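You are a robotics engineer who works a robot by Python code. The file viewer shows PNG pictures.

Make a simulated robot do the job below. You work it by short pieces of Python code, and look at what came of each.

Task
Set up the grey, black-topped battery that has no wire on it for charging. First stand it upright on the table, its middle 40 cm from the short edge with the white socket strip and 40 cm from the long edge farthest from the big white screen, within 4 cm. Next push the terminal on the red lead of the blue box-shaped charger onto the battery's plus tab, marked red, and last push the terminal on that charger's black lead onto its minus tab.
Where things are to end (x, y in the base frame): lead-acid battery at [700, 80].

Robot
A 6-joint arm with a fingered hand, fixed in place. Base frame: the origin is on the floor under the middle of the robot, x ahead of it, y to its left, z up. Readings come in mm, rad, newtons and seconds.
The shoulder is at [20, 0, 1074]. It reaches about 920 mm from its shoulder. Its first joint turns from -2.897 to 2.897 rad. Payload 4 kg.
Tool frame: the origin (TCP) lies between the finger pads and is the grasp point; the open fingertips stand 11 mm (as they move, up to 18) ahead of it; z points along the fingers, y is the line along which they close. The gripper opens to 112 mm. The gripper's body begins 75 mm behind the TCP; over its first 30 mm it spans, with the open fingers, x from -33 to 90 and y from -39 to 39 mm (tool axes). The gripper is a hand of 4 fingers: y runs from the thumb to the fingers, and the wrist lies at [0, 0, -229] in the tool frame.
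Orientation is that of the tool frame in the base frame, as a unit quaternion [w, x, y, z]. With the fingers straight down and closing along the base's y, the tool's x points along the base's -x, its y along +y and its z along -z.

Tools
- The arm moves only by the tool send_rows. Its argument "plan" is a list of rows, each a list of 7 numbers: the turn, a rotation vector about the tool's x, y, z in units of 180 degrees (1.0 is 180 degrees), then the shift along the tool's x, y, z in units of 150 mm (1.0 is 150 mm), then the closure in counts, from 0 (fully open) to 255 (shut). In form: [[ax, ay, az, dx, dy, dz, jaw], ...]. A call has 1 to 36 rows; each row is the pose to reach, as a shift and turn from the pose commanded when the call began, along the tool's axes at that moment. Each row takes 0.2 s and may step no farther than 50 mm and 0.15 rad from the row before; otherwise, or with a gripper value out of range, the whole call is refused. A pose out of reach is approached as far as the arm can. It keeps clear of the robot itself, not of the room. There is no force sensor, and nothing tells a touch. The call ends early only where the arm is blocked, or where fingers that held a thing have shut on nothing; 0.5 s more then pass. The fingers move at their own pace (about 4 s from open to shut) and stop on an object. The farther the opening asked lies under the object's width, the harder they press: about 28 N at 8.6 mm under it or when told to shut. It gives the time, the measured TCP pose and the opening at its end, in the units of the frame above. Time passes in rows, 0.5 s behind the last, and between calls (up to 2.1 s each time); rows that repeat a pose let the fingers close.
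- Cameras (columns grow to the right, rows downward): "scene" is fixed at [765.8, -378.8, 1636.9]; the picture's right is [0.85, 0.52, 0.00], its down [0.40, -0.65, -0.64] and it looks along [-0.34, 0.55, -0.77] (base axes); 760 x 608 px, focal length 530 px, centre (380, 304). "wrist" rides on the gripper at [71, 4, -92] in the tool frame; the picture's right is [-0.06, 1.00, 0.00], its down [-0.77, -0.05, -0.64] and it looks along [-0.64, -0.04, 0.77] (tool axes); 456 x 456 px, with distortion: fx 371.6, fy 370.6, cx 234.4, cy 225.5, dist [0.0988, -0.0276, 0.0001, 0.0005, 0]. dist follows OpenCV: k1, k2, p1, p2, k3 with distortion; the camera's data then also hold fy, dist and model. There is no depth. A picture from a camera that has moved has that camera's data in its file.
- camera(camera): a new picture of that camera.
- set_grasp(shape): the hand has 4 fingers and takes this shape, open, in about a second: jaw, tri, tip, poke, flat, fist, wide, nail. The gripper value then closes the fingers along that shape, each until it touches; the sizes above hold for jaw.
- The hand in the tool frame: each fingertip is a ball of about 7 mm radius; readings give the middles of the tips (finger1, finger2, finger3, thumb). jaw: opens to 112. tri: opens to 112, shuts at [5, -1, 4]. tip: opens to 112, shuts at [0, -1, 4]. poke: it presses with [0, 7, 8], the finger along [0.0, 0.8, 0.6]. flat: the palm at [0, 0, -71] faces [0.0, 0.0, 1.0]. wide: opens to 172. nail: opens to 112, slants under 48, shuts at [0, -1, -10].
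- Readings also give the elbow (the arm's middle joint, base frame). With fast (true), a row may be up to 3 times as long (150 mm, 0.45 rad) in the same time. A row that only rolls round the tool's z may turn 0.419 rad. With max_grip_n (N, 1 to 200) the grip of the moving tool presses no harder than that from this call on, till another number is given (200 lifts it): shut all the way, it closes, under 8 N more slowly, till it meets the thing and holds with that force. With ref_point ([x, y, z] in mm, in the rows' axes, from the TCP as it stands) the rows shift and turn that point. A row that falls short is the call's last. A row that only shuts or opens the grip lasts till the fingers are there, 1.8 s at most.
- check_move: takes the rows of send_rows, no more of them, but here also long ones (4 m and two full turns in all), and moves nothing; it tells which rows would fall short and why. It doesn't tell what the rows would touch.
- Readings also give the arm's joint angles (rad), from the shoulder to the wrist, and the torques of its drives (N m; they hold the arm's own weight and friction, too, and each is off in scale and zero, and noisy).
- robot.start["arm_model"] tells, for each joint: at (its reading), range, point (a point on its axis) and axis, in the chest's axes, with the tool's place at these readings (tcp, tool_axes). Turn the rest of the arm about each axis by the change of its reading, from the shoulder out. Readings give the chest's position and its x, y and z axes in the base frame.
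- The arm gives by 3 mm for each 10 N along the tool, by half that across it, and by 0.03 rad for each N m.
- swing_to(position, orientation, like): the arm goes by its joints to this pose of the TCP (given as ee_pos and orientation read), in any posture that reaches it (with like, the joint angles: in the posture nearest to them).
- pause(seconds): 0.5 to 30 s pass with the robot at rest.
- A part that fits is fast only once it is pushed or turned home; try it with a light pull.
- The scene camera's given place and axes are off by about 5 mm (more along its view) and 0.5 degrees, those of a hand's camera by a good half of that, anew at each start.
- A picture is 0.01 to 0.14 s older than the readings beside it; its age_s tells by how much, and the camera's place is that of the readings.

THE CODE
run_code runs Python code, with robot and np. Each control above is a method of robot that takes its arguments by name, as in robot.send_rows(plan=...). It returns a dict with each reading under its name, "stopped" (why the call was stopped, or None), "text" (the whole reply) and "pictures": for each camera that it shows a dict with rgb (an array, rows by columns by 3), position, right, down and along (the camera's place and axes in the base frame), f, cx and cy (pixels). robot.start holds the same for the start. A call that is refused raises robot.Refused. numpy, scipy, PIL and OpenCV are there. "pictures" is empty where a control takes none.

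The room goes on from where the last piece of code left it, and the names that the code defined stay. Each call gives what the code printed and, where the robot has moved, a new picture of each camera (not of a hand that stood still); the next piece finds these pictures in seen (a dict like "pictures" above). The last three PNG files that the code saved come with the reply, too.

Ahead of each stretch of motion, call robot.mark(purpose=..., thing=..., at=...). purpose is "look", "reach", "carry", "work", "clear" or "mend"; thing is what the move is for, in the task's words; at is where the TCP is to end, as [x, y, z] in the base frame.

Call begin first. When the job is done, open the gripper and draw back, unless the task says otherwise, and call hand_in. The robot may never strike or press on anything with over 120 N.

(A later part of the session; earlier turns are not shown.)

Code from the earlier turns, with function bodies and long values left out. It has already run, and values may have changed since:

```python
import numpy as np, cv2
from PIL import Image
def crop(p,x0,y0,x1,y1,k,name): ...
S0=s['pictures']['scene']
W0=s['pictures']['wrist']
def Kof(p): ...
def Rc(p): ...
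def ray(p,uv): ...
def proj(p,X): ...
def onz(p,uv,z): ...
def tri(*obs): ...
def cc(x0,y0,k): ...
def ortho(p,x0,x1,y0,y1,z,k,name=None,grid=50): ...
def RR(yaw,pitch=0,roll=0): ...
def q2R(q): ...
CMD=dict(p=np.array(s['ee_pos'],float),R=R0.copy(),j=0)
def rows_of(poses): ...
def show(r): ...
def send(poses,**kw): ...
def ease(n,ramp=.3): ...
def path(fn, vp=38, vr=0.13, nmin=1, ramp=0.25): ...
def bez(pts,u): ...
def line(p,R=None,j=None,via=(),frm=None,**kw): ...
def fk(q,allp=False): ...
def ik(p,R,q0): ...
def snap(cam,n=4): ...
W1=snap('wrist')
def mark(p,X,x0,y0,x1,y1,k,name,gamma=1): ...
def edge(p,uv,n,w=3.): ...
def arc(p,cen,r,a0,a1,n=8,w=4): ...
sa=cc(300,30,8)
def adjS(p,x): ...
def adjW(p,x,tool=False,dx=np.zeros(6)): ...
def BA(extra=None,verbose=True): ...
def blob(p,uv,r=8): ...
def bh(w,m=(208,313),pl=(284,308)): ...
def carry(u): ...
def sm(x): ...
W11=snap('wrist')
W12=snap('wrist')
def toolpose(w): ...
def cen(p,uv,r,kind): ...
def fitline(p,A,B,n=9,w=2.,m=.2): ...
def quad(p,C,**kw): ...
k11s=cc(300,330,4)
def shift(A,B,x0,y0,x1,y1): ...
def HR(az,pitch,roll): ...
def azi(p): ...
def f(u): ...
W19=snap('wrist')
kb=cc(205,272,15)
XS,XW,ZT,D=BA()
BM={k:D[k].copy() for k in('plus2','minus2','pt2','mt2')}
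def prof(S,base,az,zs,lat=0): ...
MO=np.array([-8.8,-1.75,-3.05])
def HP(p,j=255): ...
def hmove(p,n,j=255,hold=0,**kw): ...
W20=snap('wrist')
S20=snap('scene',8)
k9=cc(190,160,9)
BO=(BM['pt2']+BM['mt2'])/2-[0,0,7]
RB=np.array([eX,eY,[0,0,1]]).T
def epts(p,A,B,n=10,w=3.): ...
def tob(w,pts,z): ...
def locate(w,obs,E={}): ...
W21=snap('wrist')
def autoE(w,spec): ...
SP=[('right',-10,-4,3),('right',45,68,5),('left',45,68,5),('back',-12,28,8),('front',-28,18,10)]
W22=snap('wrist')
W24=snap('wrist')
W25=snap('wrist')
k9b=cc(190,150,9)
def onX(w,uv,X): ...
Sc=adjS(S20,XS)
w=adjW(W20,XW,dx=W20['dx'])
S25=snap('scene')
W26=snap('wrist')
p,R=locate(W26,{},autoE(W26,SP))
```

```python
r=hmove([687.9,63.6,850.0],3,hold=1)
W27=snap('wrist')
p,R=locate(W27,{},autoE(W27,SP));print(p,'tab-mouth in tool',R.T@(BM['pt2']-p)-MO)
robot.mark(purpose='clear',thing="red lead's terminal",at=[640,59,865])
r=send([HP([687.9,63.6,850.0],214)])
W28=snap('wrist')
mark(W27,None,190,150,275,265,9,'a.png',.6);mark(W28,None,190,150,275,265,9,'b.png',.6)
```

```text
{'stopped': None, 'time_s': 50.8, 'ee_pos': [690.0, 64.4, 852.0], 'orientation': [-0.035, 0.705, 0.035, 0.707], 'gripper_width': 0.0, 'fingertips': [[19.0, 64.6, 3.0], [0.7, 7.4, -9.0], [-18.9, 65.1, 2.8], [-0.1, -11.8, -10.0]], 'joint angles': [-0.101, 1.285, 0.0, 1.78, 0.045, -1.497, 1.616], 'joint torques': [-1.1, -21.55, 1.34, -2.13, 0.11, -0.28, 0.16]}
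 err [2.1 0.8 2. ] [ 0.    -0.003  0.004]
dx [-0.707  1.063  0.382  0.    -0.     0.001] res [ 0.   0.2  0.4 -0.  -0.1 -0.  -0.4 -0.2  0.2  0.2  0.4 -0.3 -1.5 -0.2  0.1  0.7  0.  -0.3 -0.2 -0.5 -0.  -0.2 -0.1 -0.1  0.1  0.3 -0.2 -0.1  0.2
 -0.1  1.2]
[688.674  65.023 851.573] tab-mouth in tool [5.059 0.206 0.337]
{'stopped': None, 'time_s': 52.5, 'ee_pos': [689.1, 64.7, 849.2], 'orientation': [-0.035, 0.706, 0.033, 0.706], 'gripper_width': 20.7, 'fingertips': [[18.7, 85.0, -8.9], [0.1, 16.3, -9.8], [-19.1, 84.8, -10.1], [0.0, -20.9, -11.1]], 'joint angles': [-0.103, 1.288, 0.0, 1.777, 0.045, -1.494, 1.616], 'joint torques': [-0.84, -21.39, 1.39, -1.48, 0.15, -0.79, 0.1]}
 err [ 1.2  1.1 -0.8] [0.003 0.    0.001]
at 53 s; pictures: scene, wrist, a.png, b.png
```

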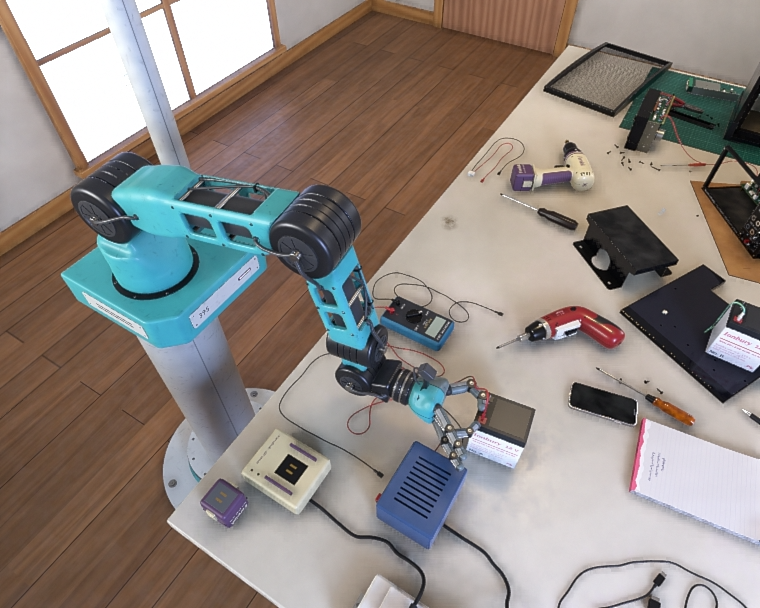

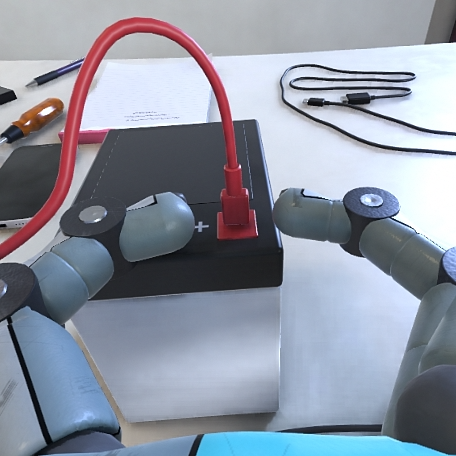

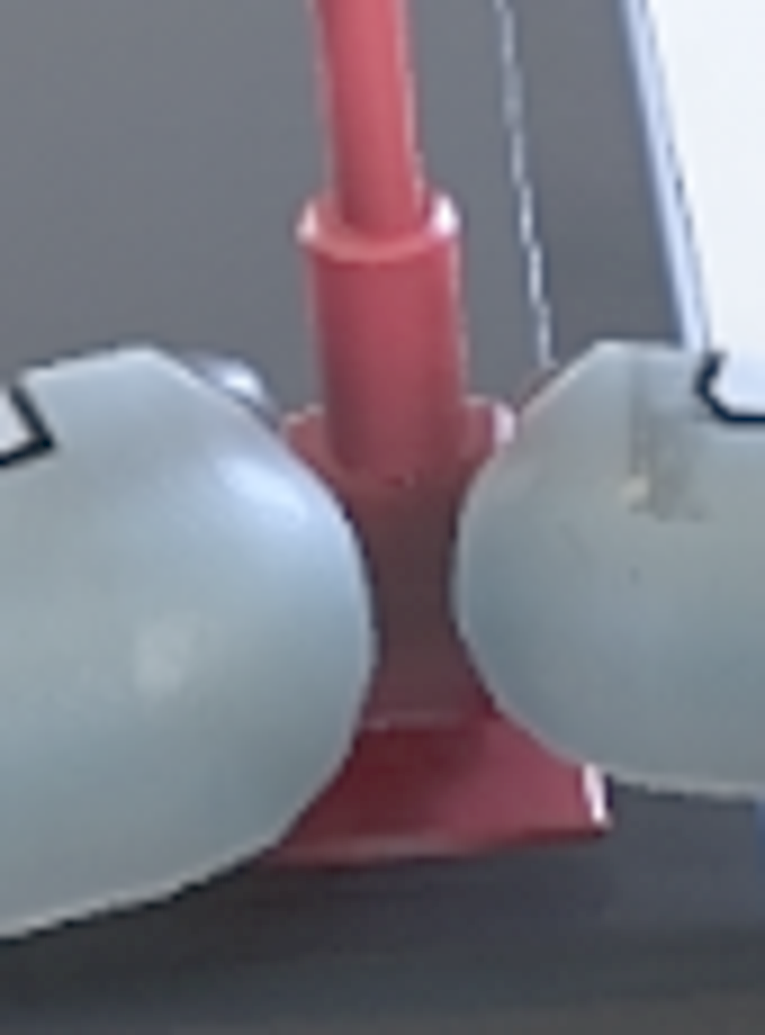

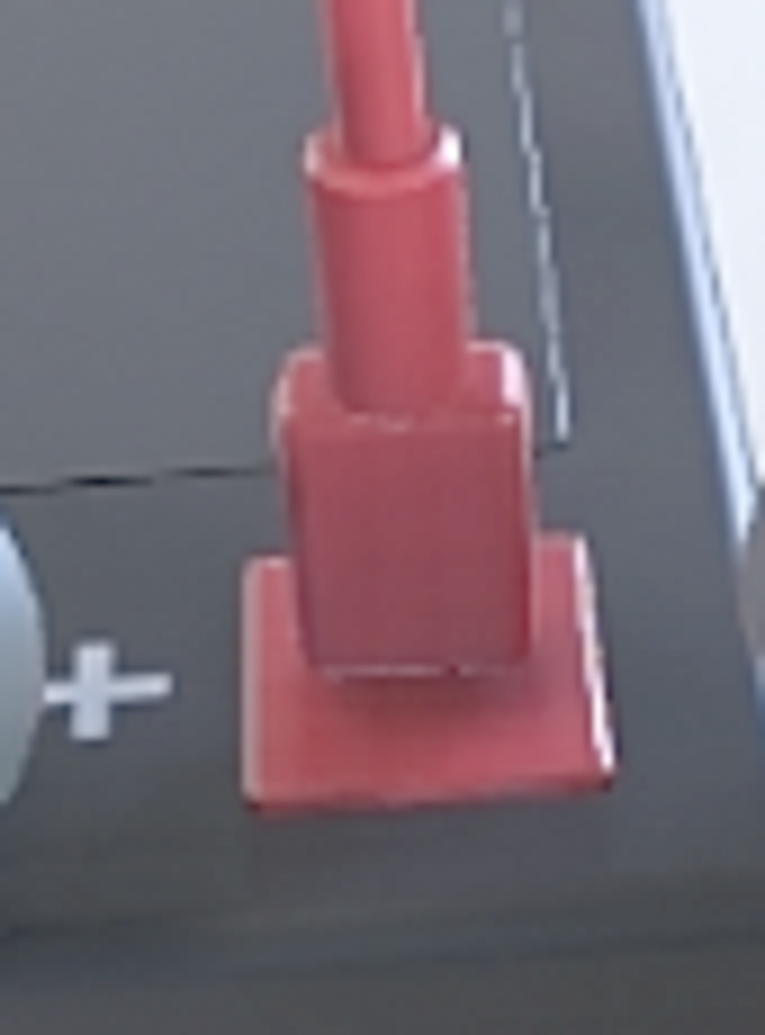

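```python
W28=snap('wrist',12)
p,R=locate(W28,dict(plus2=k9b(93,691)),autoE(W28,SP))
w=adjW(W28,XW,dx=W28['dx'])
def planeview(w,X,name,Y0=-22):
    ys=np.arange(Y0+9,Y0-9,-.025);zs=np.arange(25,-7,-.03);Y,Z=np.meshgrid(ys,zs)
    uv=proj(w,BO+np.c_[np.full(Y.size,X),Y.ravel(),Z.ravel()]@RB.T).astype(np.float32)
    im=cv2.remap(w['rgb'],uv[:,0].reshape(Y.shape),uv[:,1].reshape(Y.shape),cv2.INTER_CUBIC);im=(255*(im/255.)**.6).astype(np.uint8)
    for y in(-3.9,0,3.9):cv2.line(im,(int((9+y)*40),0),(int((9+y)*40),1100),(0,255,0),1)
    for z in(.4,1.8,12):cv2.line(im,(0,int((25-z)/.03)),(720,int((25-z)/.03)),(0,255,0),1)
    Image.fromarray(im).save(name)
planeview(w,-1.9,'a.png')
planeview(adjW(W22,XW,dx=W22['dx']),-1.9,'b.png')
planeview(adjW(W24,XW,dx=W24['dx']),-1.9,'c.png')
```

```text
dx [-0.08   0.513 -0.125  0.001 -0.001  0.002] res [ 0.9  1.6 -0.2 -0.1 -0.  -0.3 -0.2 -0.3 -0.3 -0.3 -0.2 -0.2  0.1 -0.5 -1.4 -0.2 -0.3  0.2 -0.2  0.  -0.   0.1 -0.2 -0.3 -0.2 -0.2 -0.4 -0.3 -0.1
  0.1 -0.4 -0.2 -0.1]
at 53 s; pictures: a.png, b.png, c.png
```

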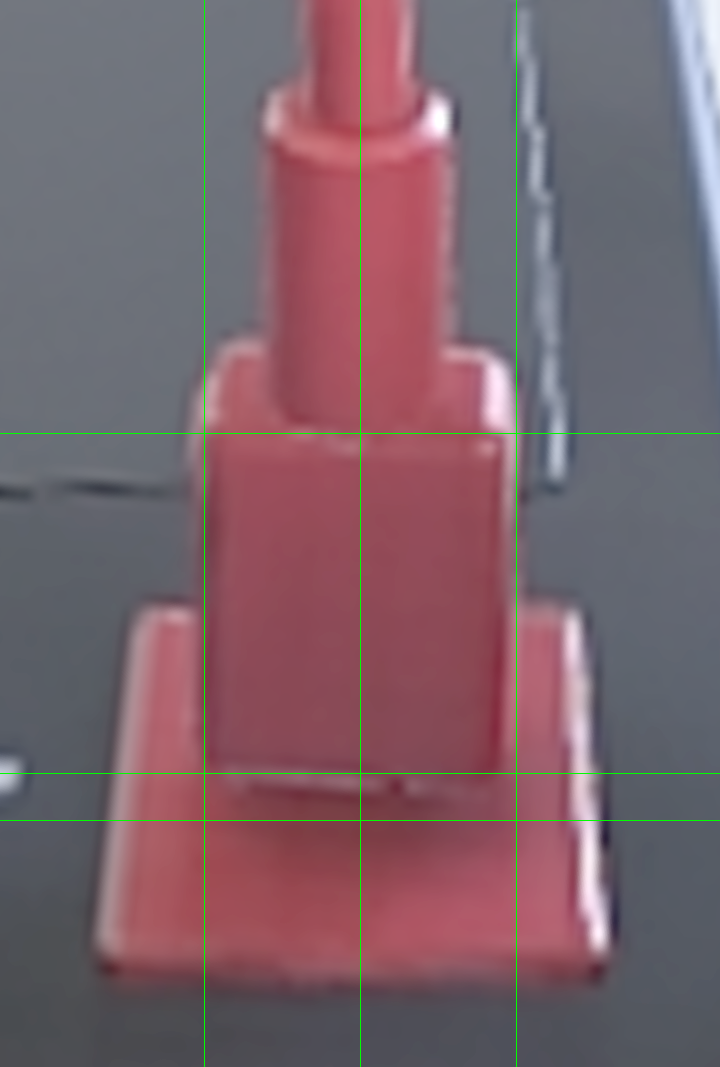

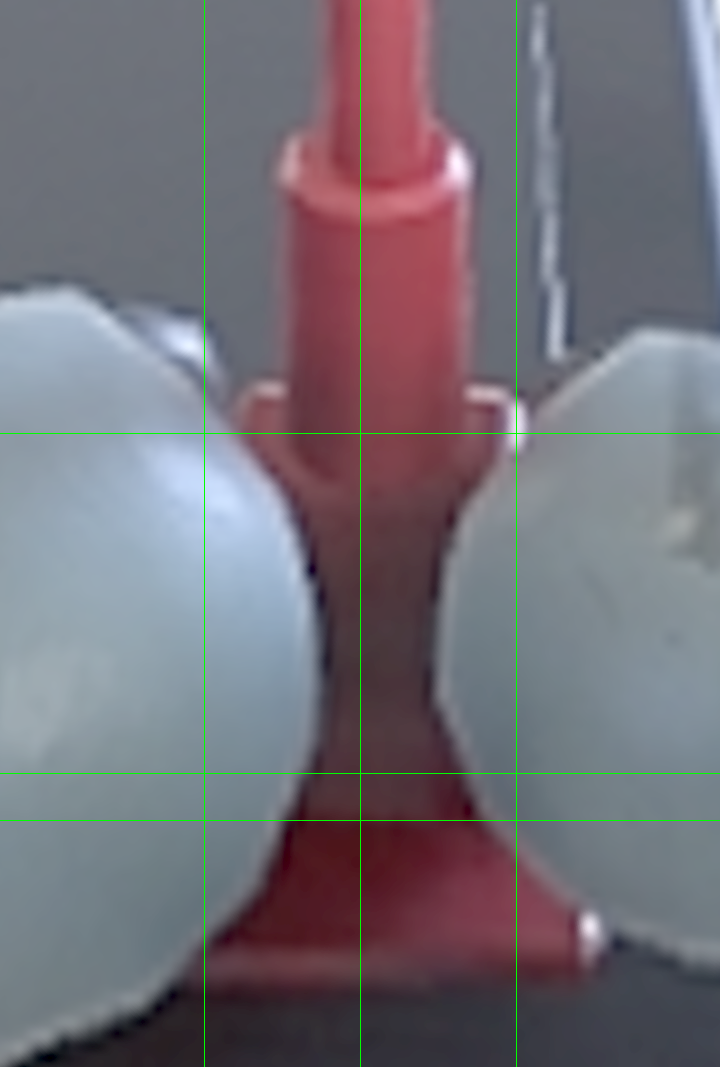

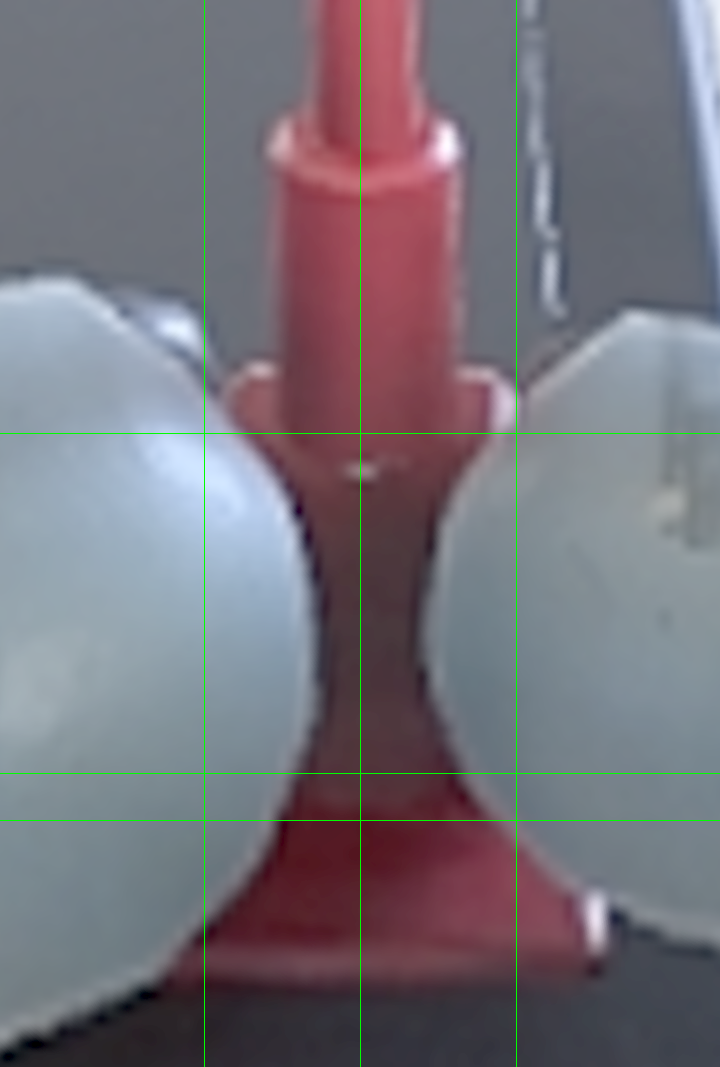

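```python
robot.mark(purpose='work',thing="red lead's terminal onto the plus tab",at=[689,65,851])
r=send([HP([687.9,63.6,852.8],214)]+[HP([687.9,63.6,852.8],255)],max_grip_n=6)
W29=snap('wrist')
p,R=locate(W29,{},autoE(W29,SP));print(p,'tab-mouth in tool',R.T@(BM['pt2']-p)-MO)
planeview(adjW(W29,XW,dx=W29['dx']),-1.9,'a.png')
```

```text
{'stopped': None, 'time_s': 54.4, 'ee_pos': [690.0, 63.2, 853.0], 'orientation': [-0.035, 0.706, 0.035, 0.706], 'gripper_width': 2.7, 'fingertips': [[18.3, 79.9, -5.2], [-0.2, 6.1, -10.2], [-19.7, 79.9, -6.3], [-0.8, -12.2, -11.1]], 'joint angles': [-0.103, 1.281, 0.0, 1.784, 0.058, -1.494, 1.628], 'joint torques': [-1.75, -21.67, 1.33, -2.19, 0.06, -0.94, 0.13]}
 err [ 2.1 -0.4  0.2] [ 0.    -0.     0.004]
dx [-0.563  1.    -0.043 -0.    -0.     0.001] res [-0.2  0.2  0.2  0.   0.1 -0.2 -0.1 -0.   0.   0.1  0.2 -0.  -1.8 -0.2 -0.1  0.1 -0.4 -0.2  0.1 -0.2  4.7 -0.2 -0.3 -0.1  0.1  0.1 -0.3 -0.2 -0.
  0.2  2.1]
[688.724  64.584 852.011] tab-mouth in tool [ 4.614 -0.24   0.344]
at 54 s; pictures: scene, wrist, a.png
```

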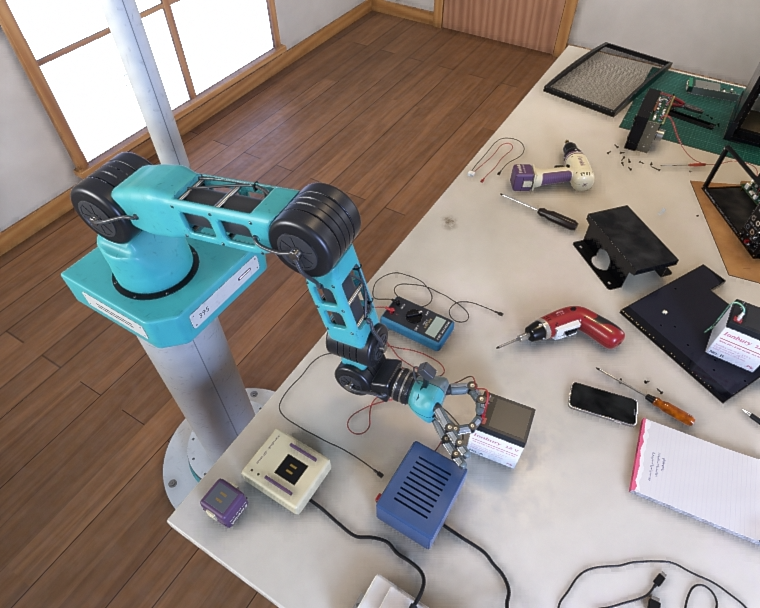

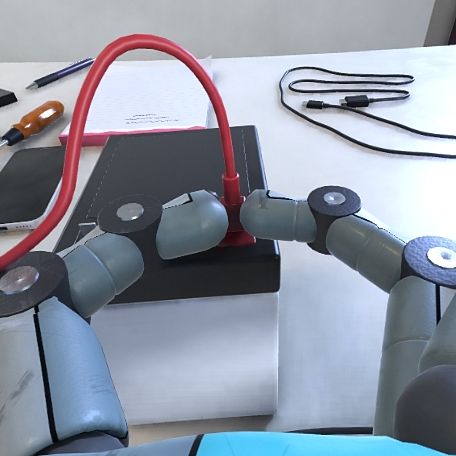

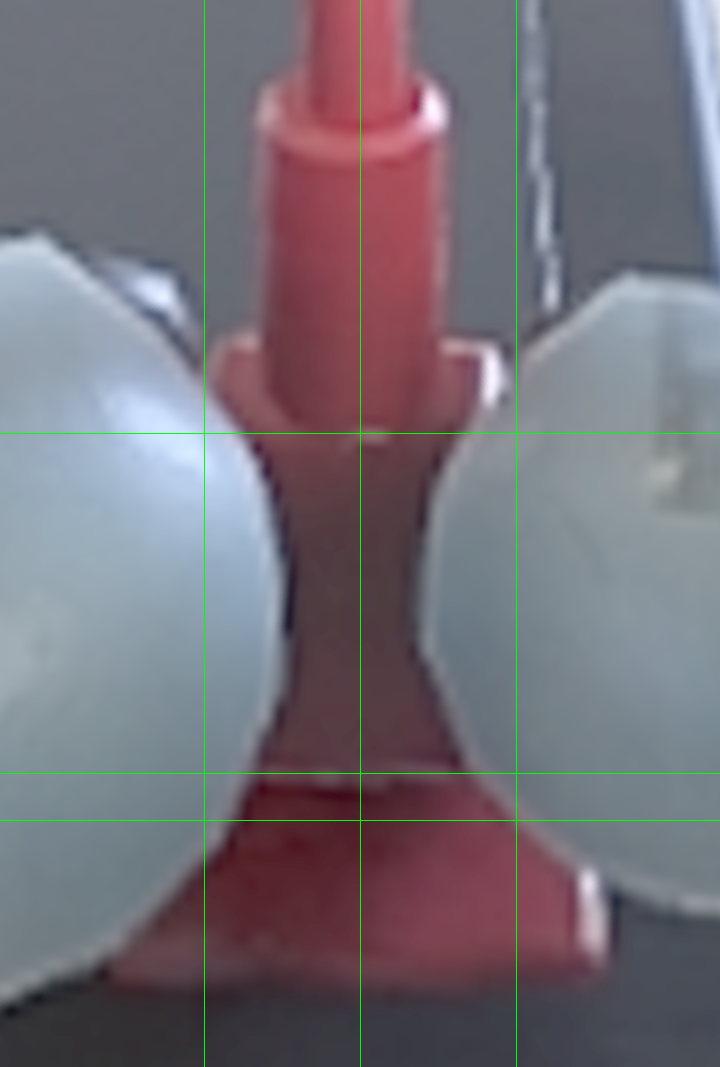

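```python
r=send([HP([687.9,63.7,z]) for z in (852.8,852.2,851,849.4,847.8,846.8,846.5)],max_grip_n=18)
W30=snap('wrist')
p,R=locate(W30,{},autoE(W30,SP));print(p,'tab-mouth in tool',R.T@(BM['pt2']-p)-MO)
planeview(adjW(W30,XW,dx=W30['dx']),-1.9,'a.png')
```

```text
{'stopped': None, 'time_s': 56.3, 'ee_pos': [688.5, 64.1, 850.2], 'orientation': [-0.035, 0.704, 0.035, 0.708], 'gripper_width': 2.2, 'fingertips': [[20.0, 74.6, -1.3], [-0.2, 6.1, -10.2], [-18.9, 76.0, -2.6], [-0.6, -11.2, -11.3]], 'joint angles': [-0.103, 1.29, 0.0, 1.777, 0.054, -1.499, 1.625], 'joint torques': [-1.94, -17.6, 1.3, -0.14, -0.08, 0.81, 0.07]}
 err [0.6 0.4 3.7] [ 0.    -0.006  0.004]
dx [-0.065  0.506  0.535  0.     0.     0.001] res [-0.   1.3  2.6 -0.1 -0.2 -0.3 -0.2 -0.4  0.1  0.1  0.3 -0.9 -1.2  0.   0.5  0.4  0.   0.  -0.2 -0.4  0.4  0.2 -0.1 -0.2 -0.1  0.3  0.5 -0.1  0.1
  0.1 -3.7]
[688.578  64.629 849.721] tab-mouth in tool [ 6.913 -0.179  0.477]
at 56 s; pictures: scene, wrist, a.png
```

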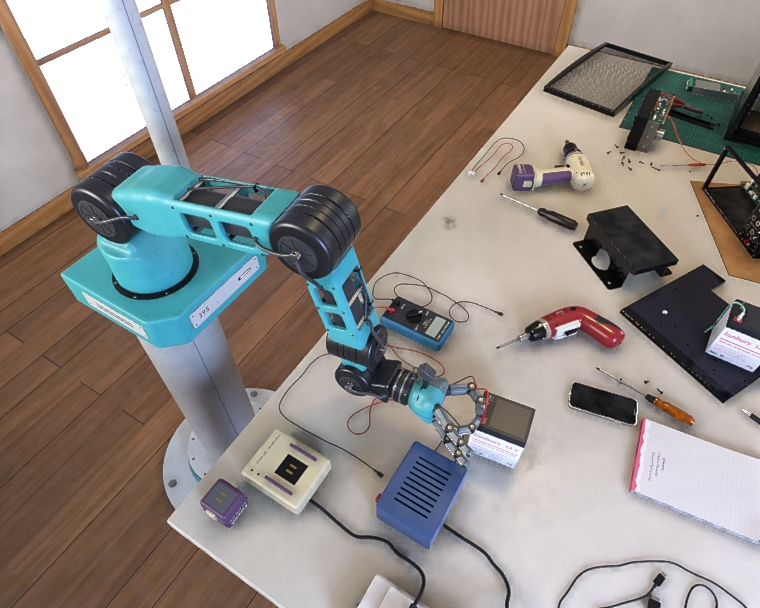

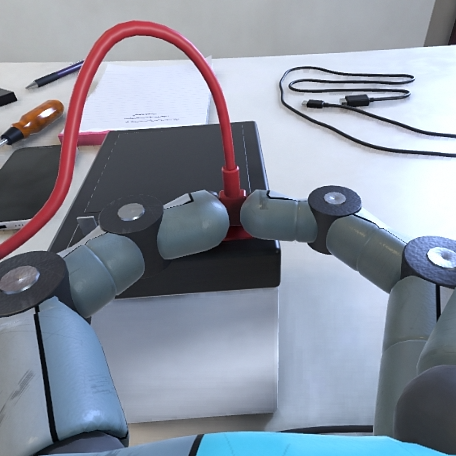

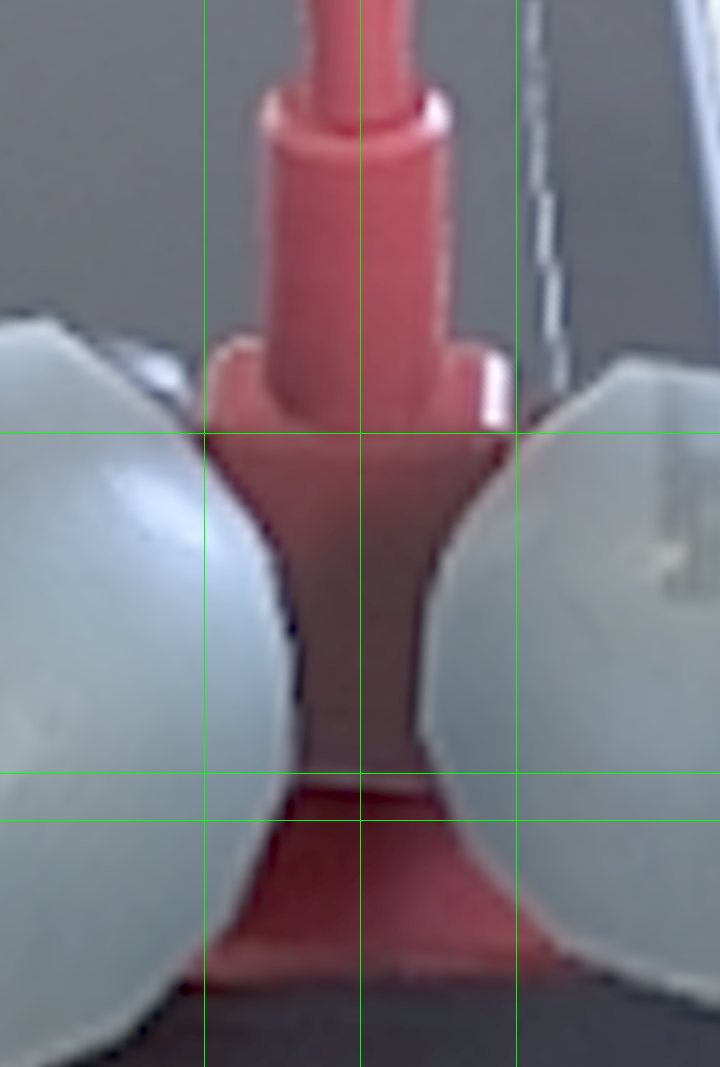

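```python
robot.mark(purpose='clear',thing="red lead's terminal",at=[610,56,880])
r=send([HP([687.9,63.7,850.5],214),HP([687.9,63.7,850.5],214)])
if r['gripper_width']>14:
    p0=CMD['p'].copy()
    r=send([HP(bez([p0,[660,61,851],[610,56,872]],u),214) for u in ease(6,.35)])
W31=snap('wrist');S31=snap('scene')
crop(S31,320,300,560,520,4.4,'a.png');crop(W31,0,0,456,456,2.2,'b.png')
```

```text
{'stopped': None, 'time_s': 57.2, 'ee_pos': [687.8, 62.9, 849.8], 'orientation': [-0.036, 0.706, 0.035, 0.707], 'gripper_width': 7.2, 'fingertips': [[19.1, 75.3, -1.0], [0.1, 9.1, -9.6], [-19.2, 71.9, 1.5], [-0.3, -13.7, -11.3]], 'joint angles': [-0.103, 1.286, 0.0, 1.782, 0.058, -1.497, 1.63], 'joint torques': [-0.33, -21.22, 1.47, -1.63, 0.06, -0.89, 0.1]}
 err [-0.1 -0.8 -0.7] [ 0.001 -0.001  0.005]
at 57 s; pictures: scene, wrist, a.png, b.png
```

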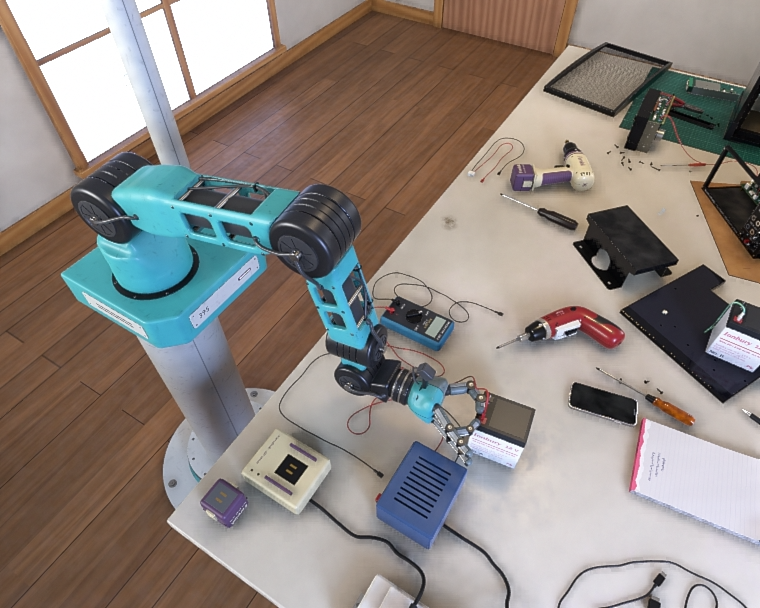

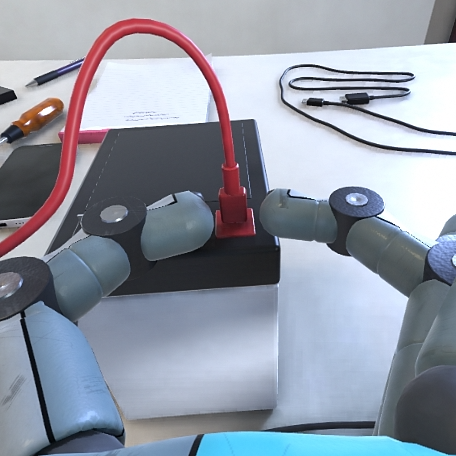

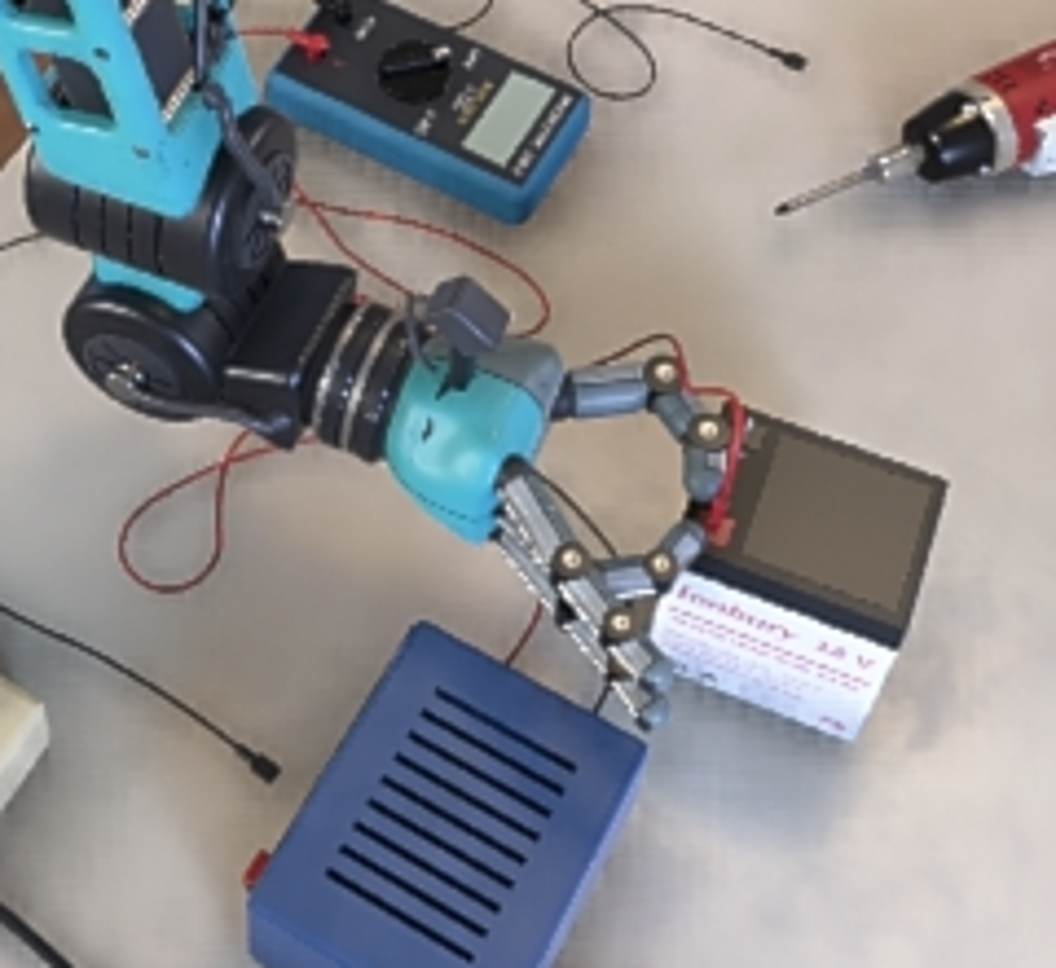

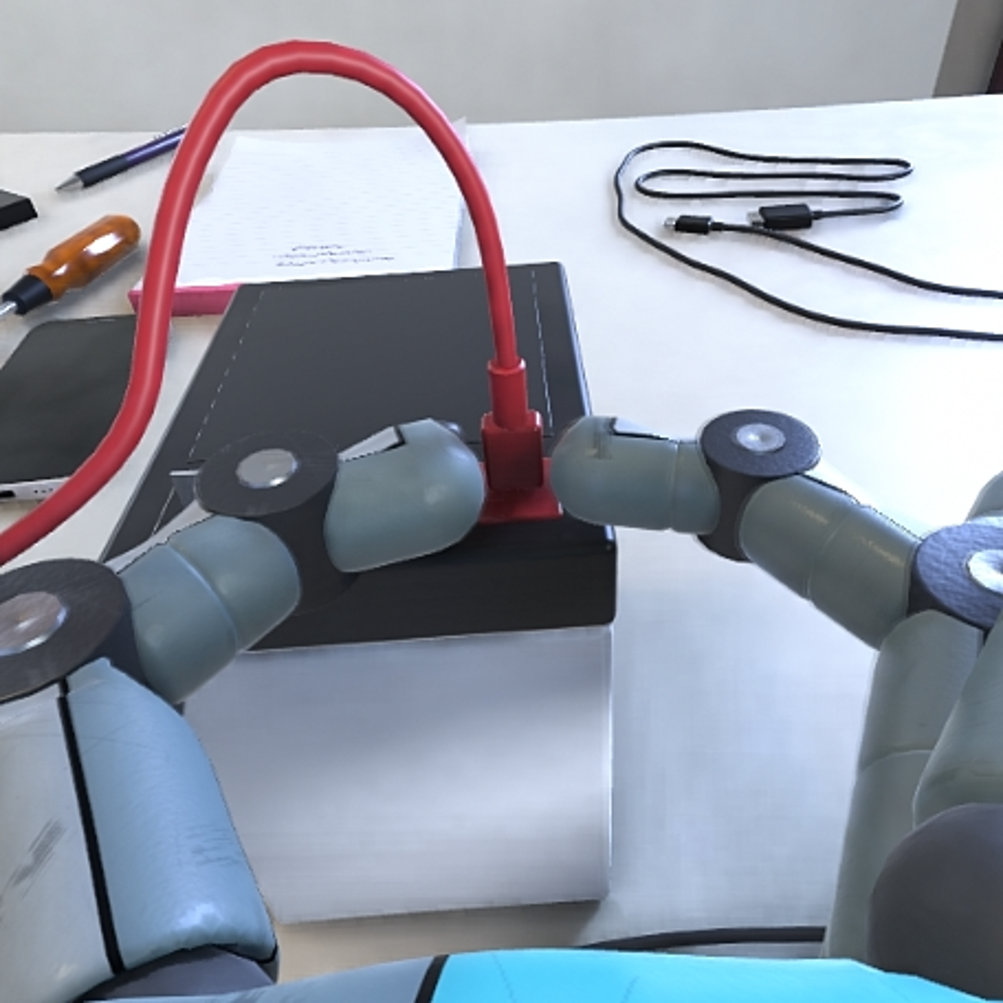

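```python
p0=CMD['p'].copy()
r=send([HP(bez([p0,[660,61,851],[615,56.5,865]],u),214) for u in ease(6,.35)])
W31=snap('wrist');S31=snap('scene')
crop(S31,320,300,560,520,4.4,'a.png');crop(W31,0,0,456,456,2.2,'b.png')
```

```text
{'stopped': None, 'time_s': 59.1, 'ee_pos': [617.1, 57.3, 866.1], 'orientation': [-0.034, 0.706, 0.035, 0.706], 'gripper_width': 18.6, 'fingertips': [[18.9, 86.4, -10.4], [-0.1, 16.8, -9.1], [-18.9, 86.6, -10.1], [-0.1, -17.4, -11.2]], 'joint angles': [-0.096, 1.229, 0.0, 2.061, 0.012, -1.719, 1.583], 'joint torques': [-0.54, -19.61, 1.2, -0.53, 0.0, -0.98, 0.1]}
 err [2.1 0.8 1.1] [-0.001 -0.     0.003]
at 59 s; pictures: scene, wrist, a.png, b.png
```

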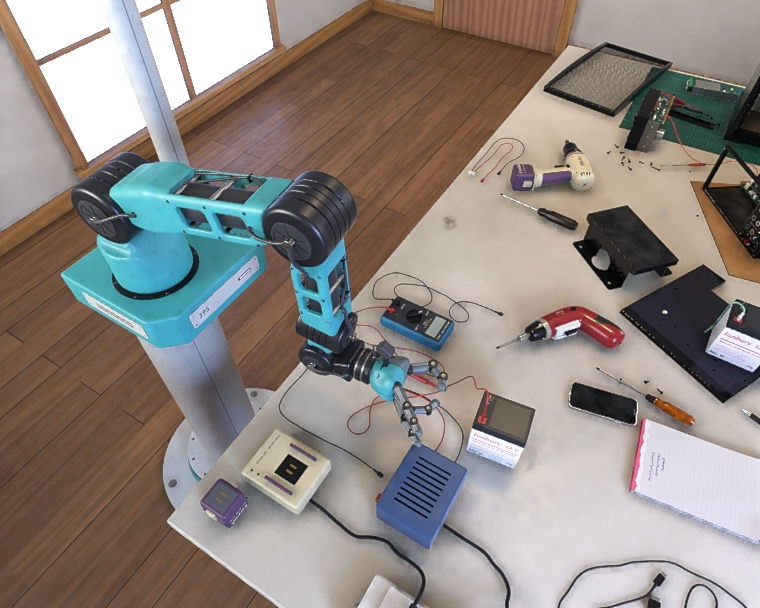

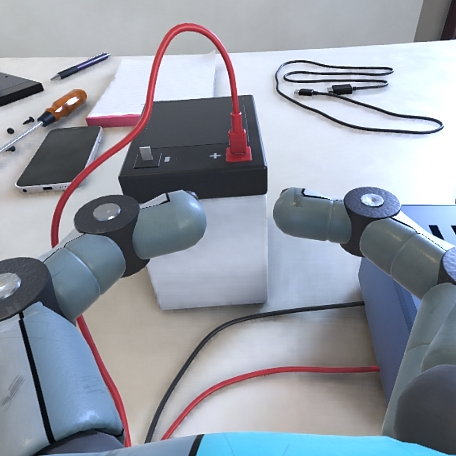

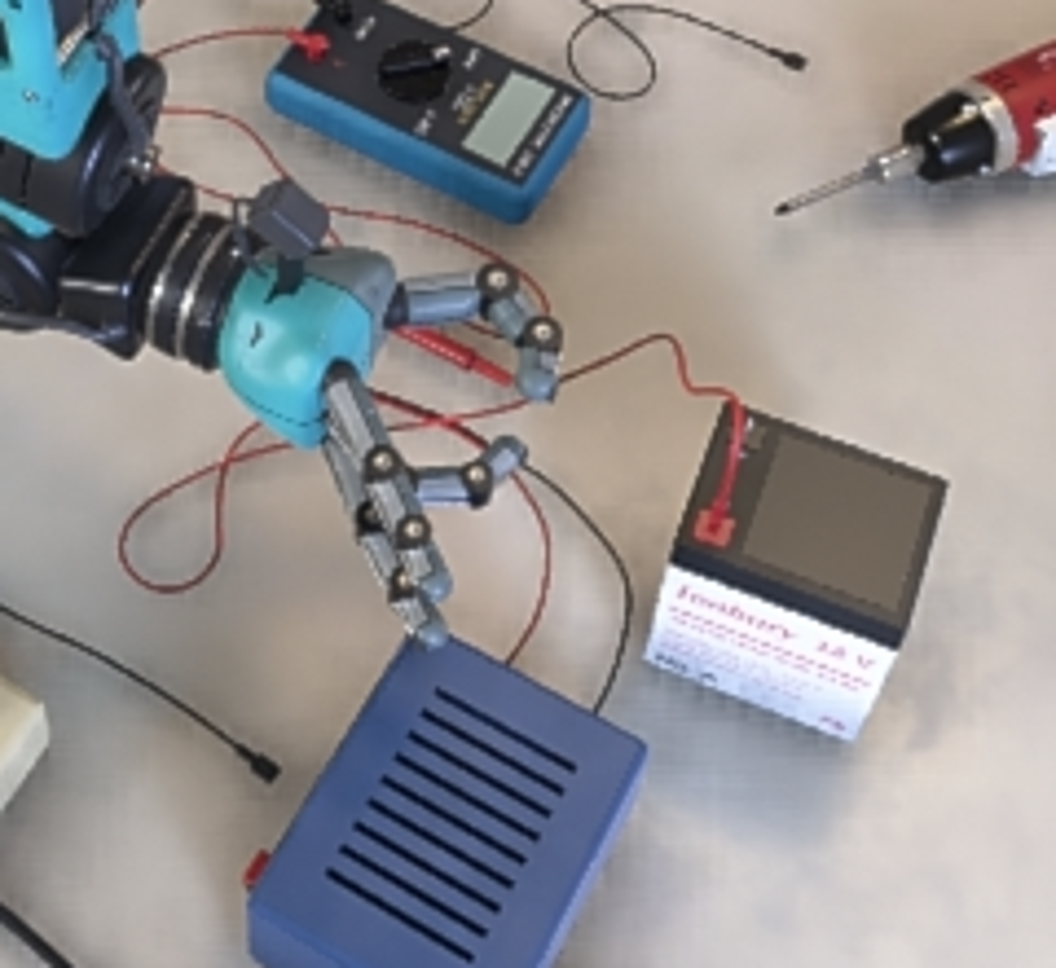

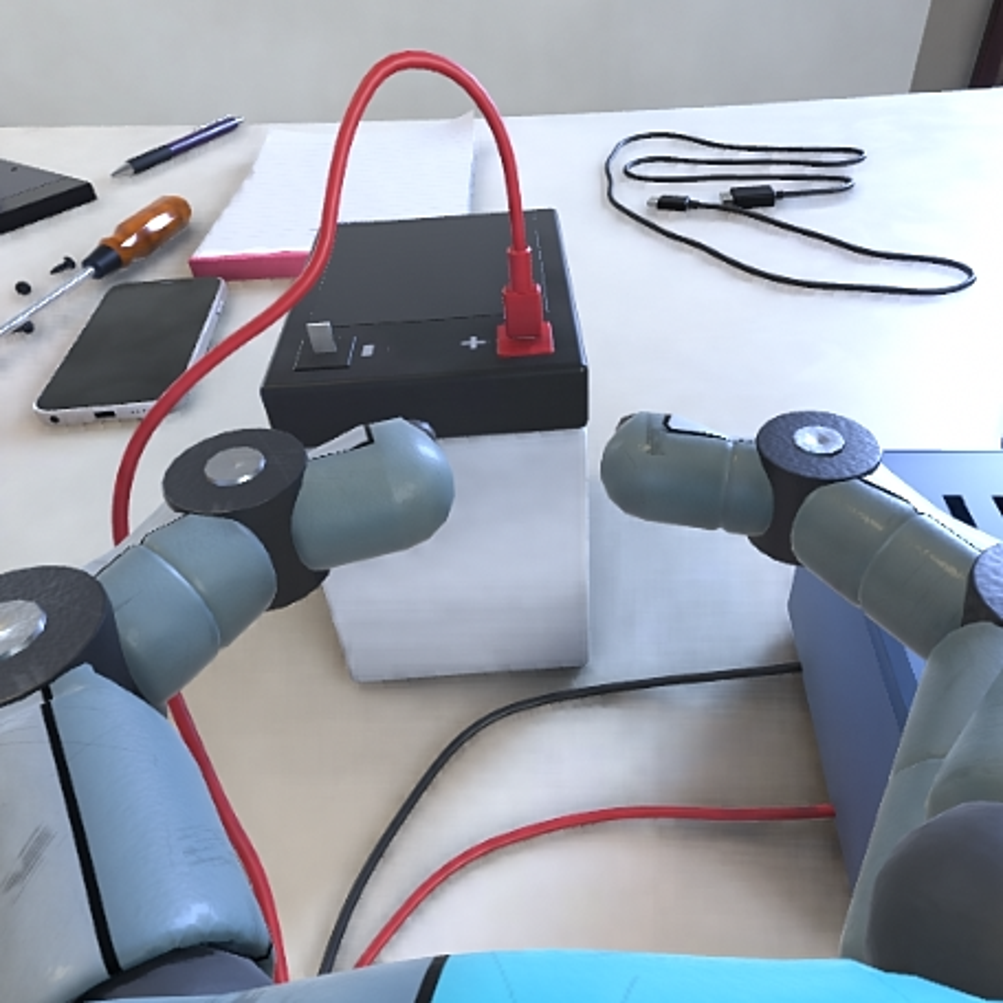

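```python
k22=cc(0,0,2.2)
p,R=locate(W31,dict(plus2=cen(W31,k22(473,343),6,'light'),minus2=k22(367,350.5),mt2=k22(318.5,323)))
w31=adjW(W31,XW,dx=W31['dx']);Sc=adjS(S31,XS);k44=cc(320,300,4.4)
def dens(pts,n=20):
    pts=np.array(pts,float);return np.concatenate([np.linspace(pts[i],pts[i+1],n,endpoint=False) for i in range(len(pts)-1)])
cs=dens([k44(*q) for q in [(722,500),(731,470),(737,440),(739,415),(735,398),(722,392),(700,392),(688,385),(682,365),(676,345),(664,337),(640,345),(600,364),(560,382),(520,405),(450,420),(390,428),(290,447),(230,461)]])
w28=adjW(W28,XW,dx=W28['dx'])
c28=dens([(231,165),(226,120),(214,80),(190,45),(165,28),(140,23),(115,30),(95,55),(78,105),(69,150),(63,190),(48,215),(25,233),(0,250)])
WIRE=[]
for q in [(517,240),(511,175),(495,115),(460,75),(415,59),(375,75),(350,120),(335,180),(325,245),(300,290),(260,323),(215,358),(165,405),(132,455),(120,520),(178,705),(215,790),(260,890),(280,970)]:
    uv=k22(*q)
    rs=[tri((w31,uv),(Sc,u)) for u in cs];X,er=min(rs,key=lambda x:x[1][0])
    X2,e2=min([tri((w31,uv),(w28,u)) for u in c28],key=lambda x:x[1][0]+.5*np.linalg.norm(cs-proj(Sc,x[0]),axis=1).min())
    print(q,RB.T@(X-BO),er,RB.T@(X2-BO),e2);WIRE.append(X)
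```

```text
dx [-0.364  0.987 -0.407 -0.     0.     0.001] res [-0.2 -0.4  0.8 -0.4 -0.7  2.1]
(517, 240) [ -0.261 -21.56   22.377] [0.07, 0.07] [  0.234 -21.633  22.127] [0.01, 0.01]
(511, 175) [-68.382 -20.578  58.074] [0.05, 0.05] [ -2.018 -21.206  35.584] [0.03, 0.03]
(495, 115) [ -0.66  -18.955  45.765] [0.12, 0.12] [-65.649 -20.818  63.323] [1.56, 1.56]
(460, 75) [ -1.639 -13.518  52.691] [0.02, 0.02] [ -2.019 -13.52   52.741] [0.05, 0.05]
(415, 59) [-3.586 -6.279 56.002] [0.02, 0.02] [-3.49  -6.274 56.137] [0.14, 0.14]
(375, 75) [-15.083  -0.618  56.646] [0.0, 0.0] [-5.624  0.618 54.372] [0.14, 0.14]
(350, 120) [-25.982   2.824  53.358] [0.0, 0.0] [-8.704  5.67  48.592] [0.14, 0.14]
(335, 180) [-15.723   8.985  41.459] [0.02, 0.02] [-16.021   8.892  41.49 ] [0.06, 0.06]
(325, 245) [-5.886 15.394 26.359] [0.0, 0.0] [-23.188  11.481  33.402] [0.01, 0.01]
(300, 290) [-19.931  18.505  24.104] [0.01, 0.01] [-23.359  17.576  25.683] [0.02, 0.02]
(260, 323) [-52.324  16.547  34.543] [0.01, 0.01] [-29.31   24.319  23.056] [0.19, 0.19]
(215, 358) [-32.529  32.481  18.409] [0.07, 0.07] [-11.171  41.201   6.565] [0.05, 0.05]
(165, 405) [-44.326  38.277  16.96 ] [0.03, 0.03] [ 29.598  75.071 -28.966] [0.17, 0.17]
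(132, 455) [-42.498  48.025   6.1  ] [0.04, 0.04] [-174.947  -27.723   99.552] [0.04, 0.04]
(120, 520) [-38.466  58.    -11.678] [0.01, 0.01] [-172.755  -27.297   99.366] [0.09, 0.09]
(178, 705) [  -5.87    88.501 -111.888] [0.12, 0.12] [-169.519  -25.781  100.943] [0.04, 0.04]
(215, 790) [-80.106  37.915 -39.627] [0.01, 0.01] [-168.75   -25.391  102.376] [0.06, 0.06]
(260, 890) [-91.596  31.035 -52.606] [0.1, 0.1] [-167.851  -24.9    104.217] [0.08, 0.08]
(280, 970) [-101.704   27.275  -59.089] [0.3, 0.3] [-166.894  -24.59   105.169] [0.1, 0.1]
at 59 s; pictures: none, as the robot has not moved
```

```python
def intool(w):
    p,R=toolpose(w);q=dict(adjS(S0,XS));q['position']=R.T@(q['position']-p)
    for k in('right','down','along'):q[k]=R.T@q[k]
    return q
print('box corner',tri((intool(W0),sa(585,435)),(intool(W1),cc(400,110,6)(452,380)),(intool(W12),cc(300,360,7)(635,548))))
k25=cc(425,360,9)
for nm,uv,x in(('f3 distal',(328,806),-11.5),('f3 mid',(213,698),-10.5),('f1 distal',(363,708),26.5),('f1 mid',(243,594),27.5),('f2 distal',(428,594),7.5),('th mid',(426,230),10)):
    print(nm,W25['RT'].T@(onz(Sc,k25(*uv),W25['P'][2]+x)-W25['P']))
print('charger top corner',tri((Sc,k11s(464,445)),(adjW(W11,XW),k22(724,712))),tri((Sc,k11s(478,509)),(adjW(W11,XW),k22(614,768))))
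ortho(Sc,490,620,-110,-20,743,8,'a.png',grid=10)
```

```text
box corner (array([-50.714,  -6.076, -87.75 ]), [0.62, 1.67, 1.39])
f3 distal [-11.511  62.218 -15.84 ]
f3 mid [-10.551  52.153 -41.719]
f1 distal [ 26.491  60.985 -14.479]
f1 mid [ 27.45   50.291 -40.692]
f2 distal [  7.487  25.495 -12.603]
th mid [  9.934 -44.464 -38.019]
charger top corner (array([602.324,  -7.072, 801.34 ]), [0.12, 0.12]) (array([621.271, -29.531, 801.926]), [0.33, 0.33])
at 59 s; pictures: a.png
```

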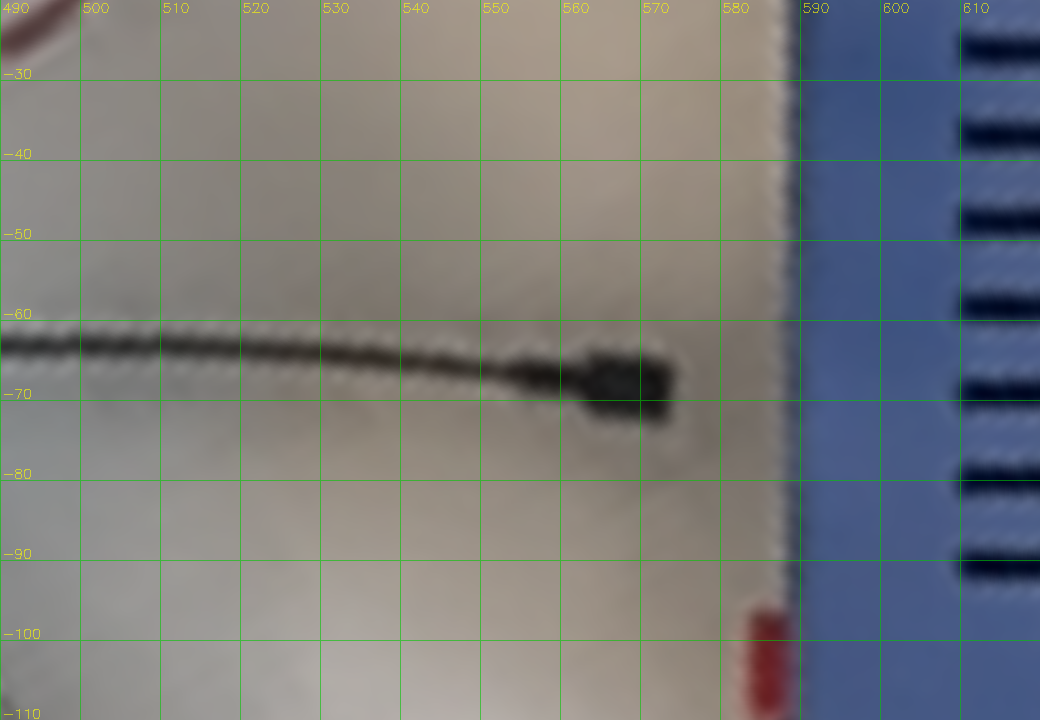

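```python
RW=dens([(0,-22,22),(-2,-21,36),(-2,-13.5,53),(-3.5,-6,56),(-5.6,.6,54),(-8.7,5.7,48.6),(-16,9,41.5),(-23,11.5,33),(-24,17.5,26),(-29,24,23),(-33,32,18.5),(-38,41,13),(-42,48,6),(-42,56,-10),(-80,38,-40),(-92,31,-53),(-102,27,-59),(-160,0,-98)],5)@RB.T+BO
def handballs():
    ch=[[(0,-17,-10,8.2),(0,-34,-16,9),(0,-50,-38,11),(0,-26,-75,11)],[(0,16,-10,6.7),(0,33,-13,7.5),(0,48,-36,9),(0,26,-75,9)]]
    ch+=[[(x,86,-9,6.7),(x,76,-25,7.5),(x,58,-46,8.6),(x,26,-75,8.6)] for x in(-19,19)]
    ch+=[[(-42,0,-98,12),(-42,0,-115,12)],[(30,0,-115,8),(75,4,-100,18)],[(0,0,-106,35),(0,0,-229,48)]]
    return np.concatenate([np.r_[dens(c_,5),[c_[-1]]] for c_ in ch])
HB=handballs()
def boxd(X,lo,hi): return np.linalg.norm(np.maximum(0,np.maximum(np.array(lo)-X,X-np.array(hi))),axis=1)
def clear(P):
    out=[]
    for p,R,j in P:
        X=p+[1.3,.3,-.5]+HB[:,:3]@R.T
        out.append([(np.linalg.norm(X[:,None]-RW,axis=2).min(1)-HB[:,3]).min(),(boxd(X,[599,-135,740],[700,-5,802])-HB[:,3]).min(),(boxd((X-BO)@RB,[-13,-35,-101],[76,35,0])-HB[:,3]).min(),(boxd(X,[365,-200,740],[490,-105,790])-HB[:,3]).min()])
    return np.array(out).round(0)
p0=CMD['p'].copy();p1=np.array([563.5,-68.3,762]);rl1=azi(p1)+.03
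def f(u):
    p=bez([p0,[565,30,885],[545,-50,870],[556,-68,830],p1],u);k=np.clip(u/.93,0,1)
    return p,HR(azi(p),np.pi/2*(1-k),np.pi*(1-k)+rl1*k),214
P=path(f,vp=30,vr=.146,ramp=.12);ck=robot.check_move(plan=rows_of(P))['text'];cl=clear(P);print(len(P),ck,cl.T)
if 'every row' in ck and cl.min()>=3:
    robot.mark(purpose='reach',thing="terminal on the charger's black lead",at=[565.5,-68,737])
    r=send(P);W32=snap('wrist');print(toolpose(W32)[0])
    ortho(adjW(W32,XW),540,590,-85,-50,ZT+3.6,20,'c.png',grid=5)
```

```text
27 every row is in reach
fingertips at the last pose, as now bent (base frame): [[548.0, 18.0, 771.0], [565.0, -52.0, 771.0], [586.0, 17.0, 771.0], [564.0, -86.0, 773.0]] [[ 48.  54.  62.  67.  73.  79.  84.  90.  97. 104. 112. 109. 102.  95.  90.  85.  84.  86.  90.  89.  86.  77.  70.  65.  61.  55.  53.]
 [ 40.  49.  63.  76.  79.  76.  73.  70.  69.  68.  68.  69.  70.  69.  68.  64.  59.  53.  46.  39.  31.  20.  13.  11.  11.   7.   5.]
 [ 64.  69.  76.  84.  91.  97. 104. 110. 117. 123. 126. 121. 113. 103.  93.  85.  78.  75.  75.  71.  70.  71.  75.  81.  88.  89.  88.]
 [112. 116. 123. 126. 122. 119. 118. 119. 121. 124. 117. 105.  94.  85.  76.  69.  63.  58.  55.  52.  51.  52.  54.  57.  61.  63.  63.]]
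{'stopped': None, 'time_s': 64.9, 'ee_pos': [565.7, -68.0, 759.9], 'orientation': [-0.002, 0.012, 1.0, -0.001], 'gripper_width': 18.6, 'fingertips': [[18.9, 86.4, -10.4], [-0.1, 16.8, -9.1], [-18.9, 86.6, -10.1], [-0.1, -17.4, -11.2]], 'joint angles': [0.122, 1.077, 0.0, 1.511, 0.003, 0.557, -1.669], 'joint torques': [-0.67, -22.76, 1.35, -3.14, 0.11, -0.14, 0.16]}
 err [ 2.2  0.3 -2.1] [-0.002  0.004  0.006]
[565.108 -67.796 759.756]
at 65 s; pictures: scene, wrist, c.png
```

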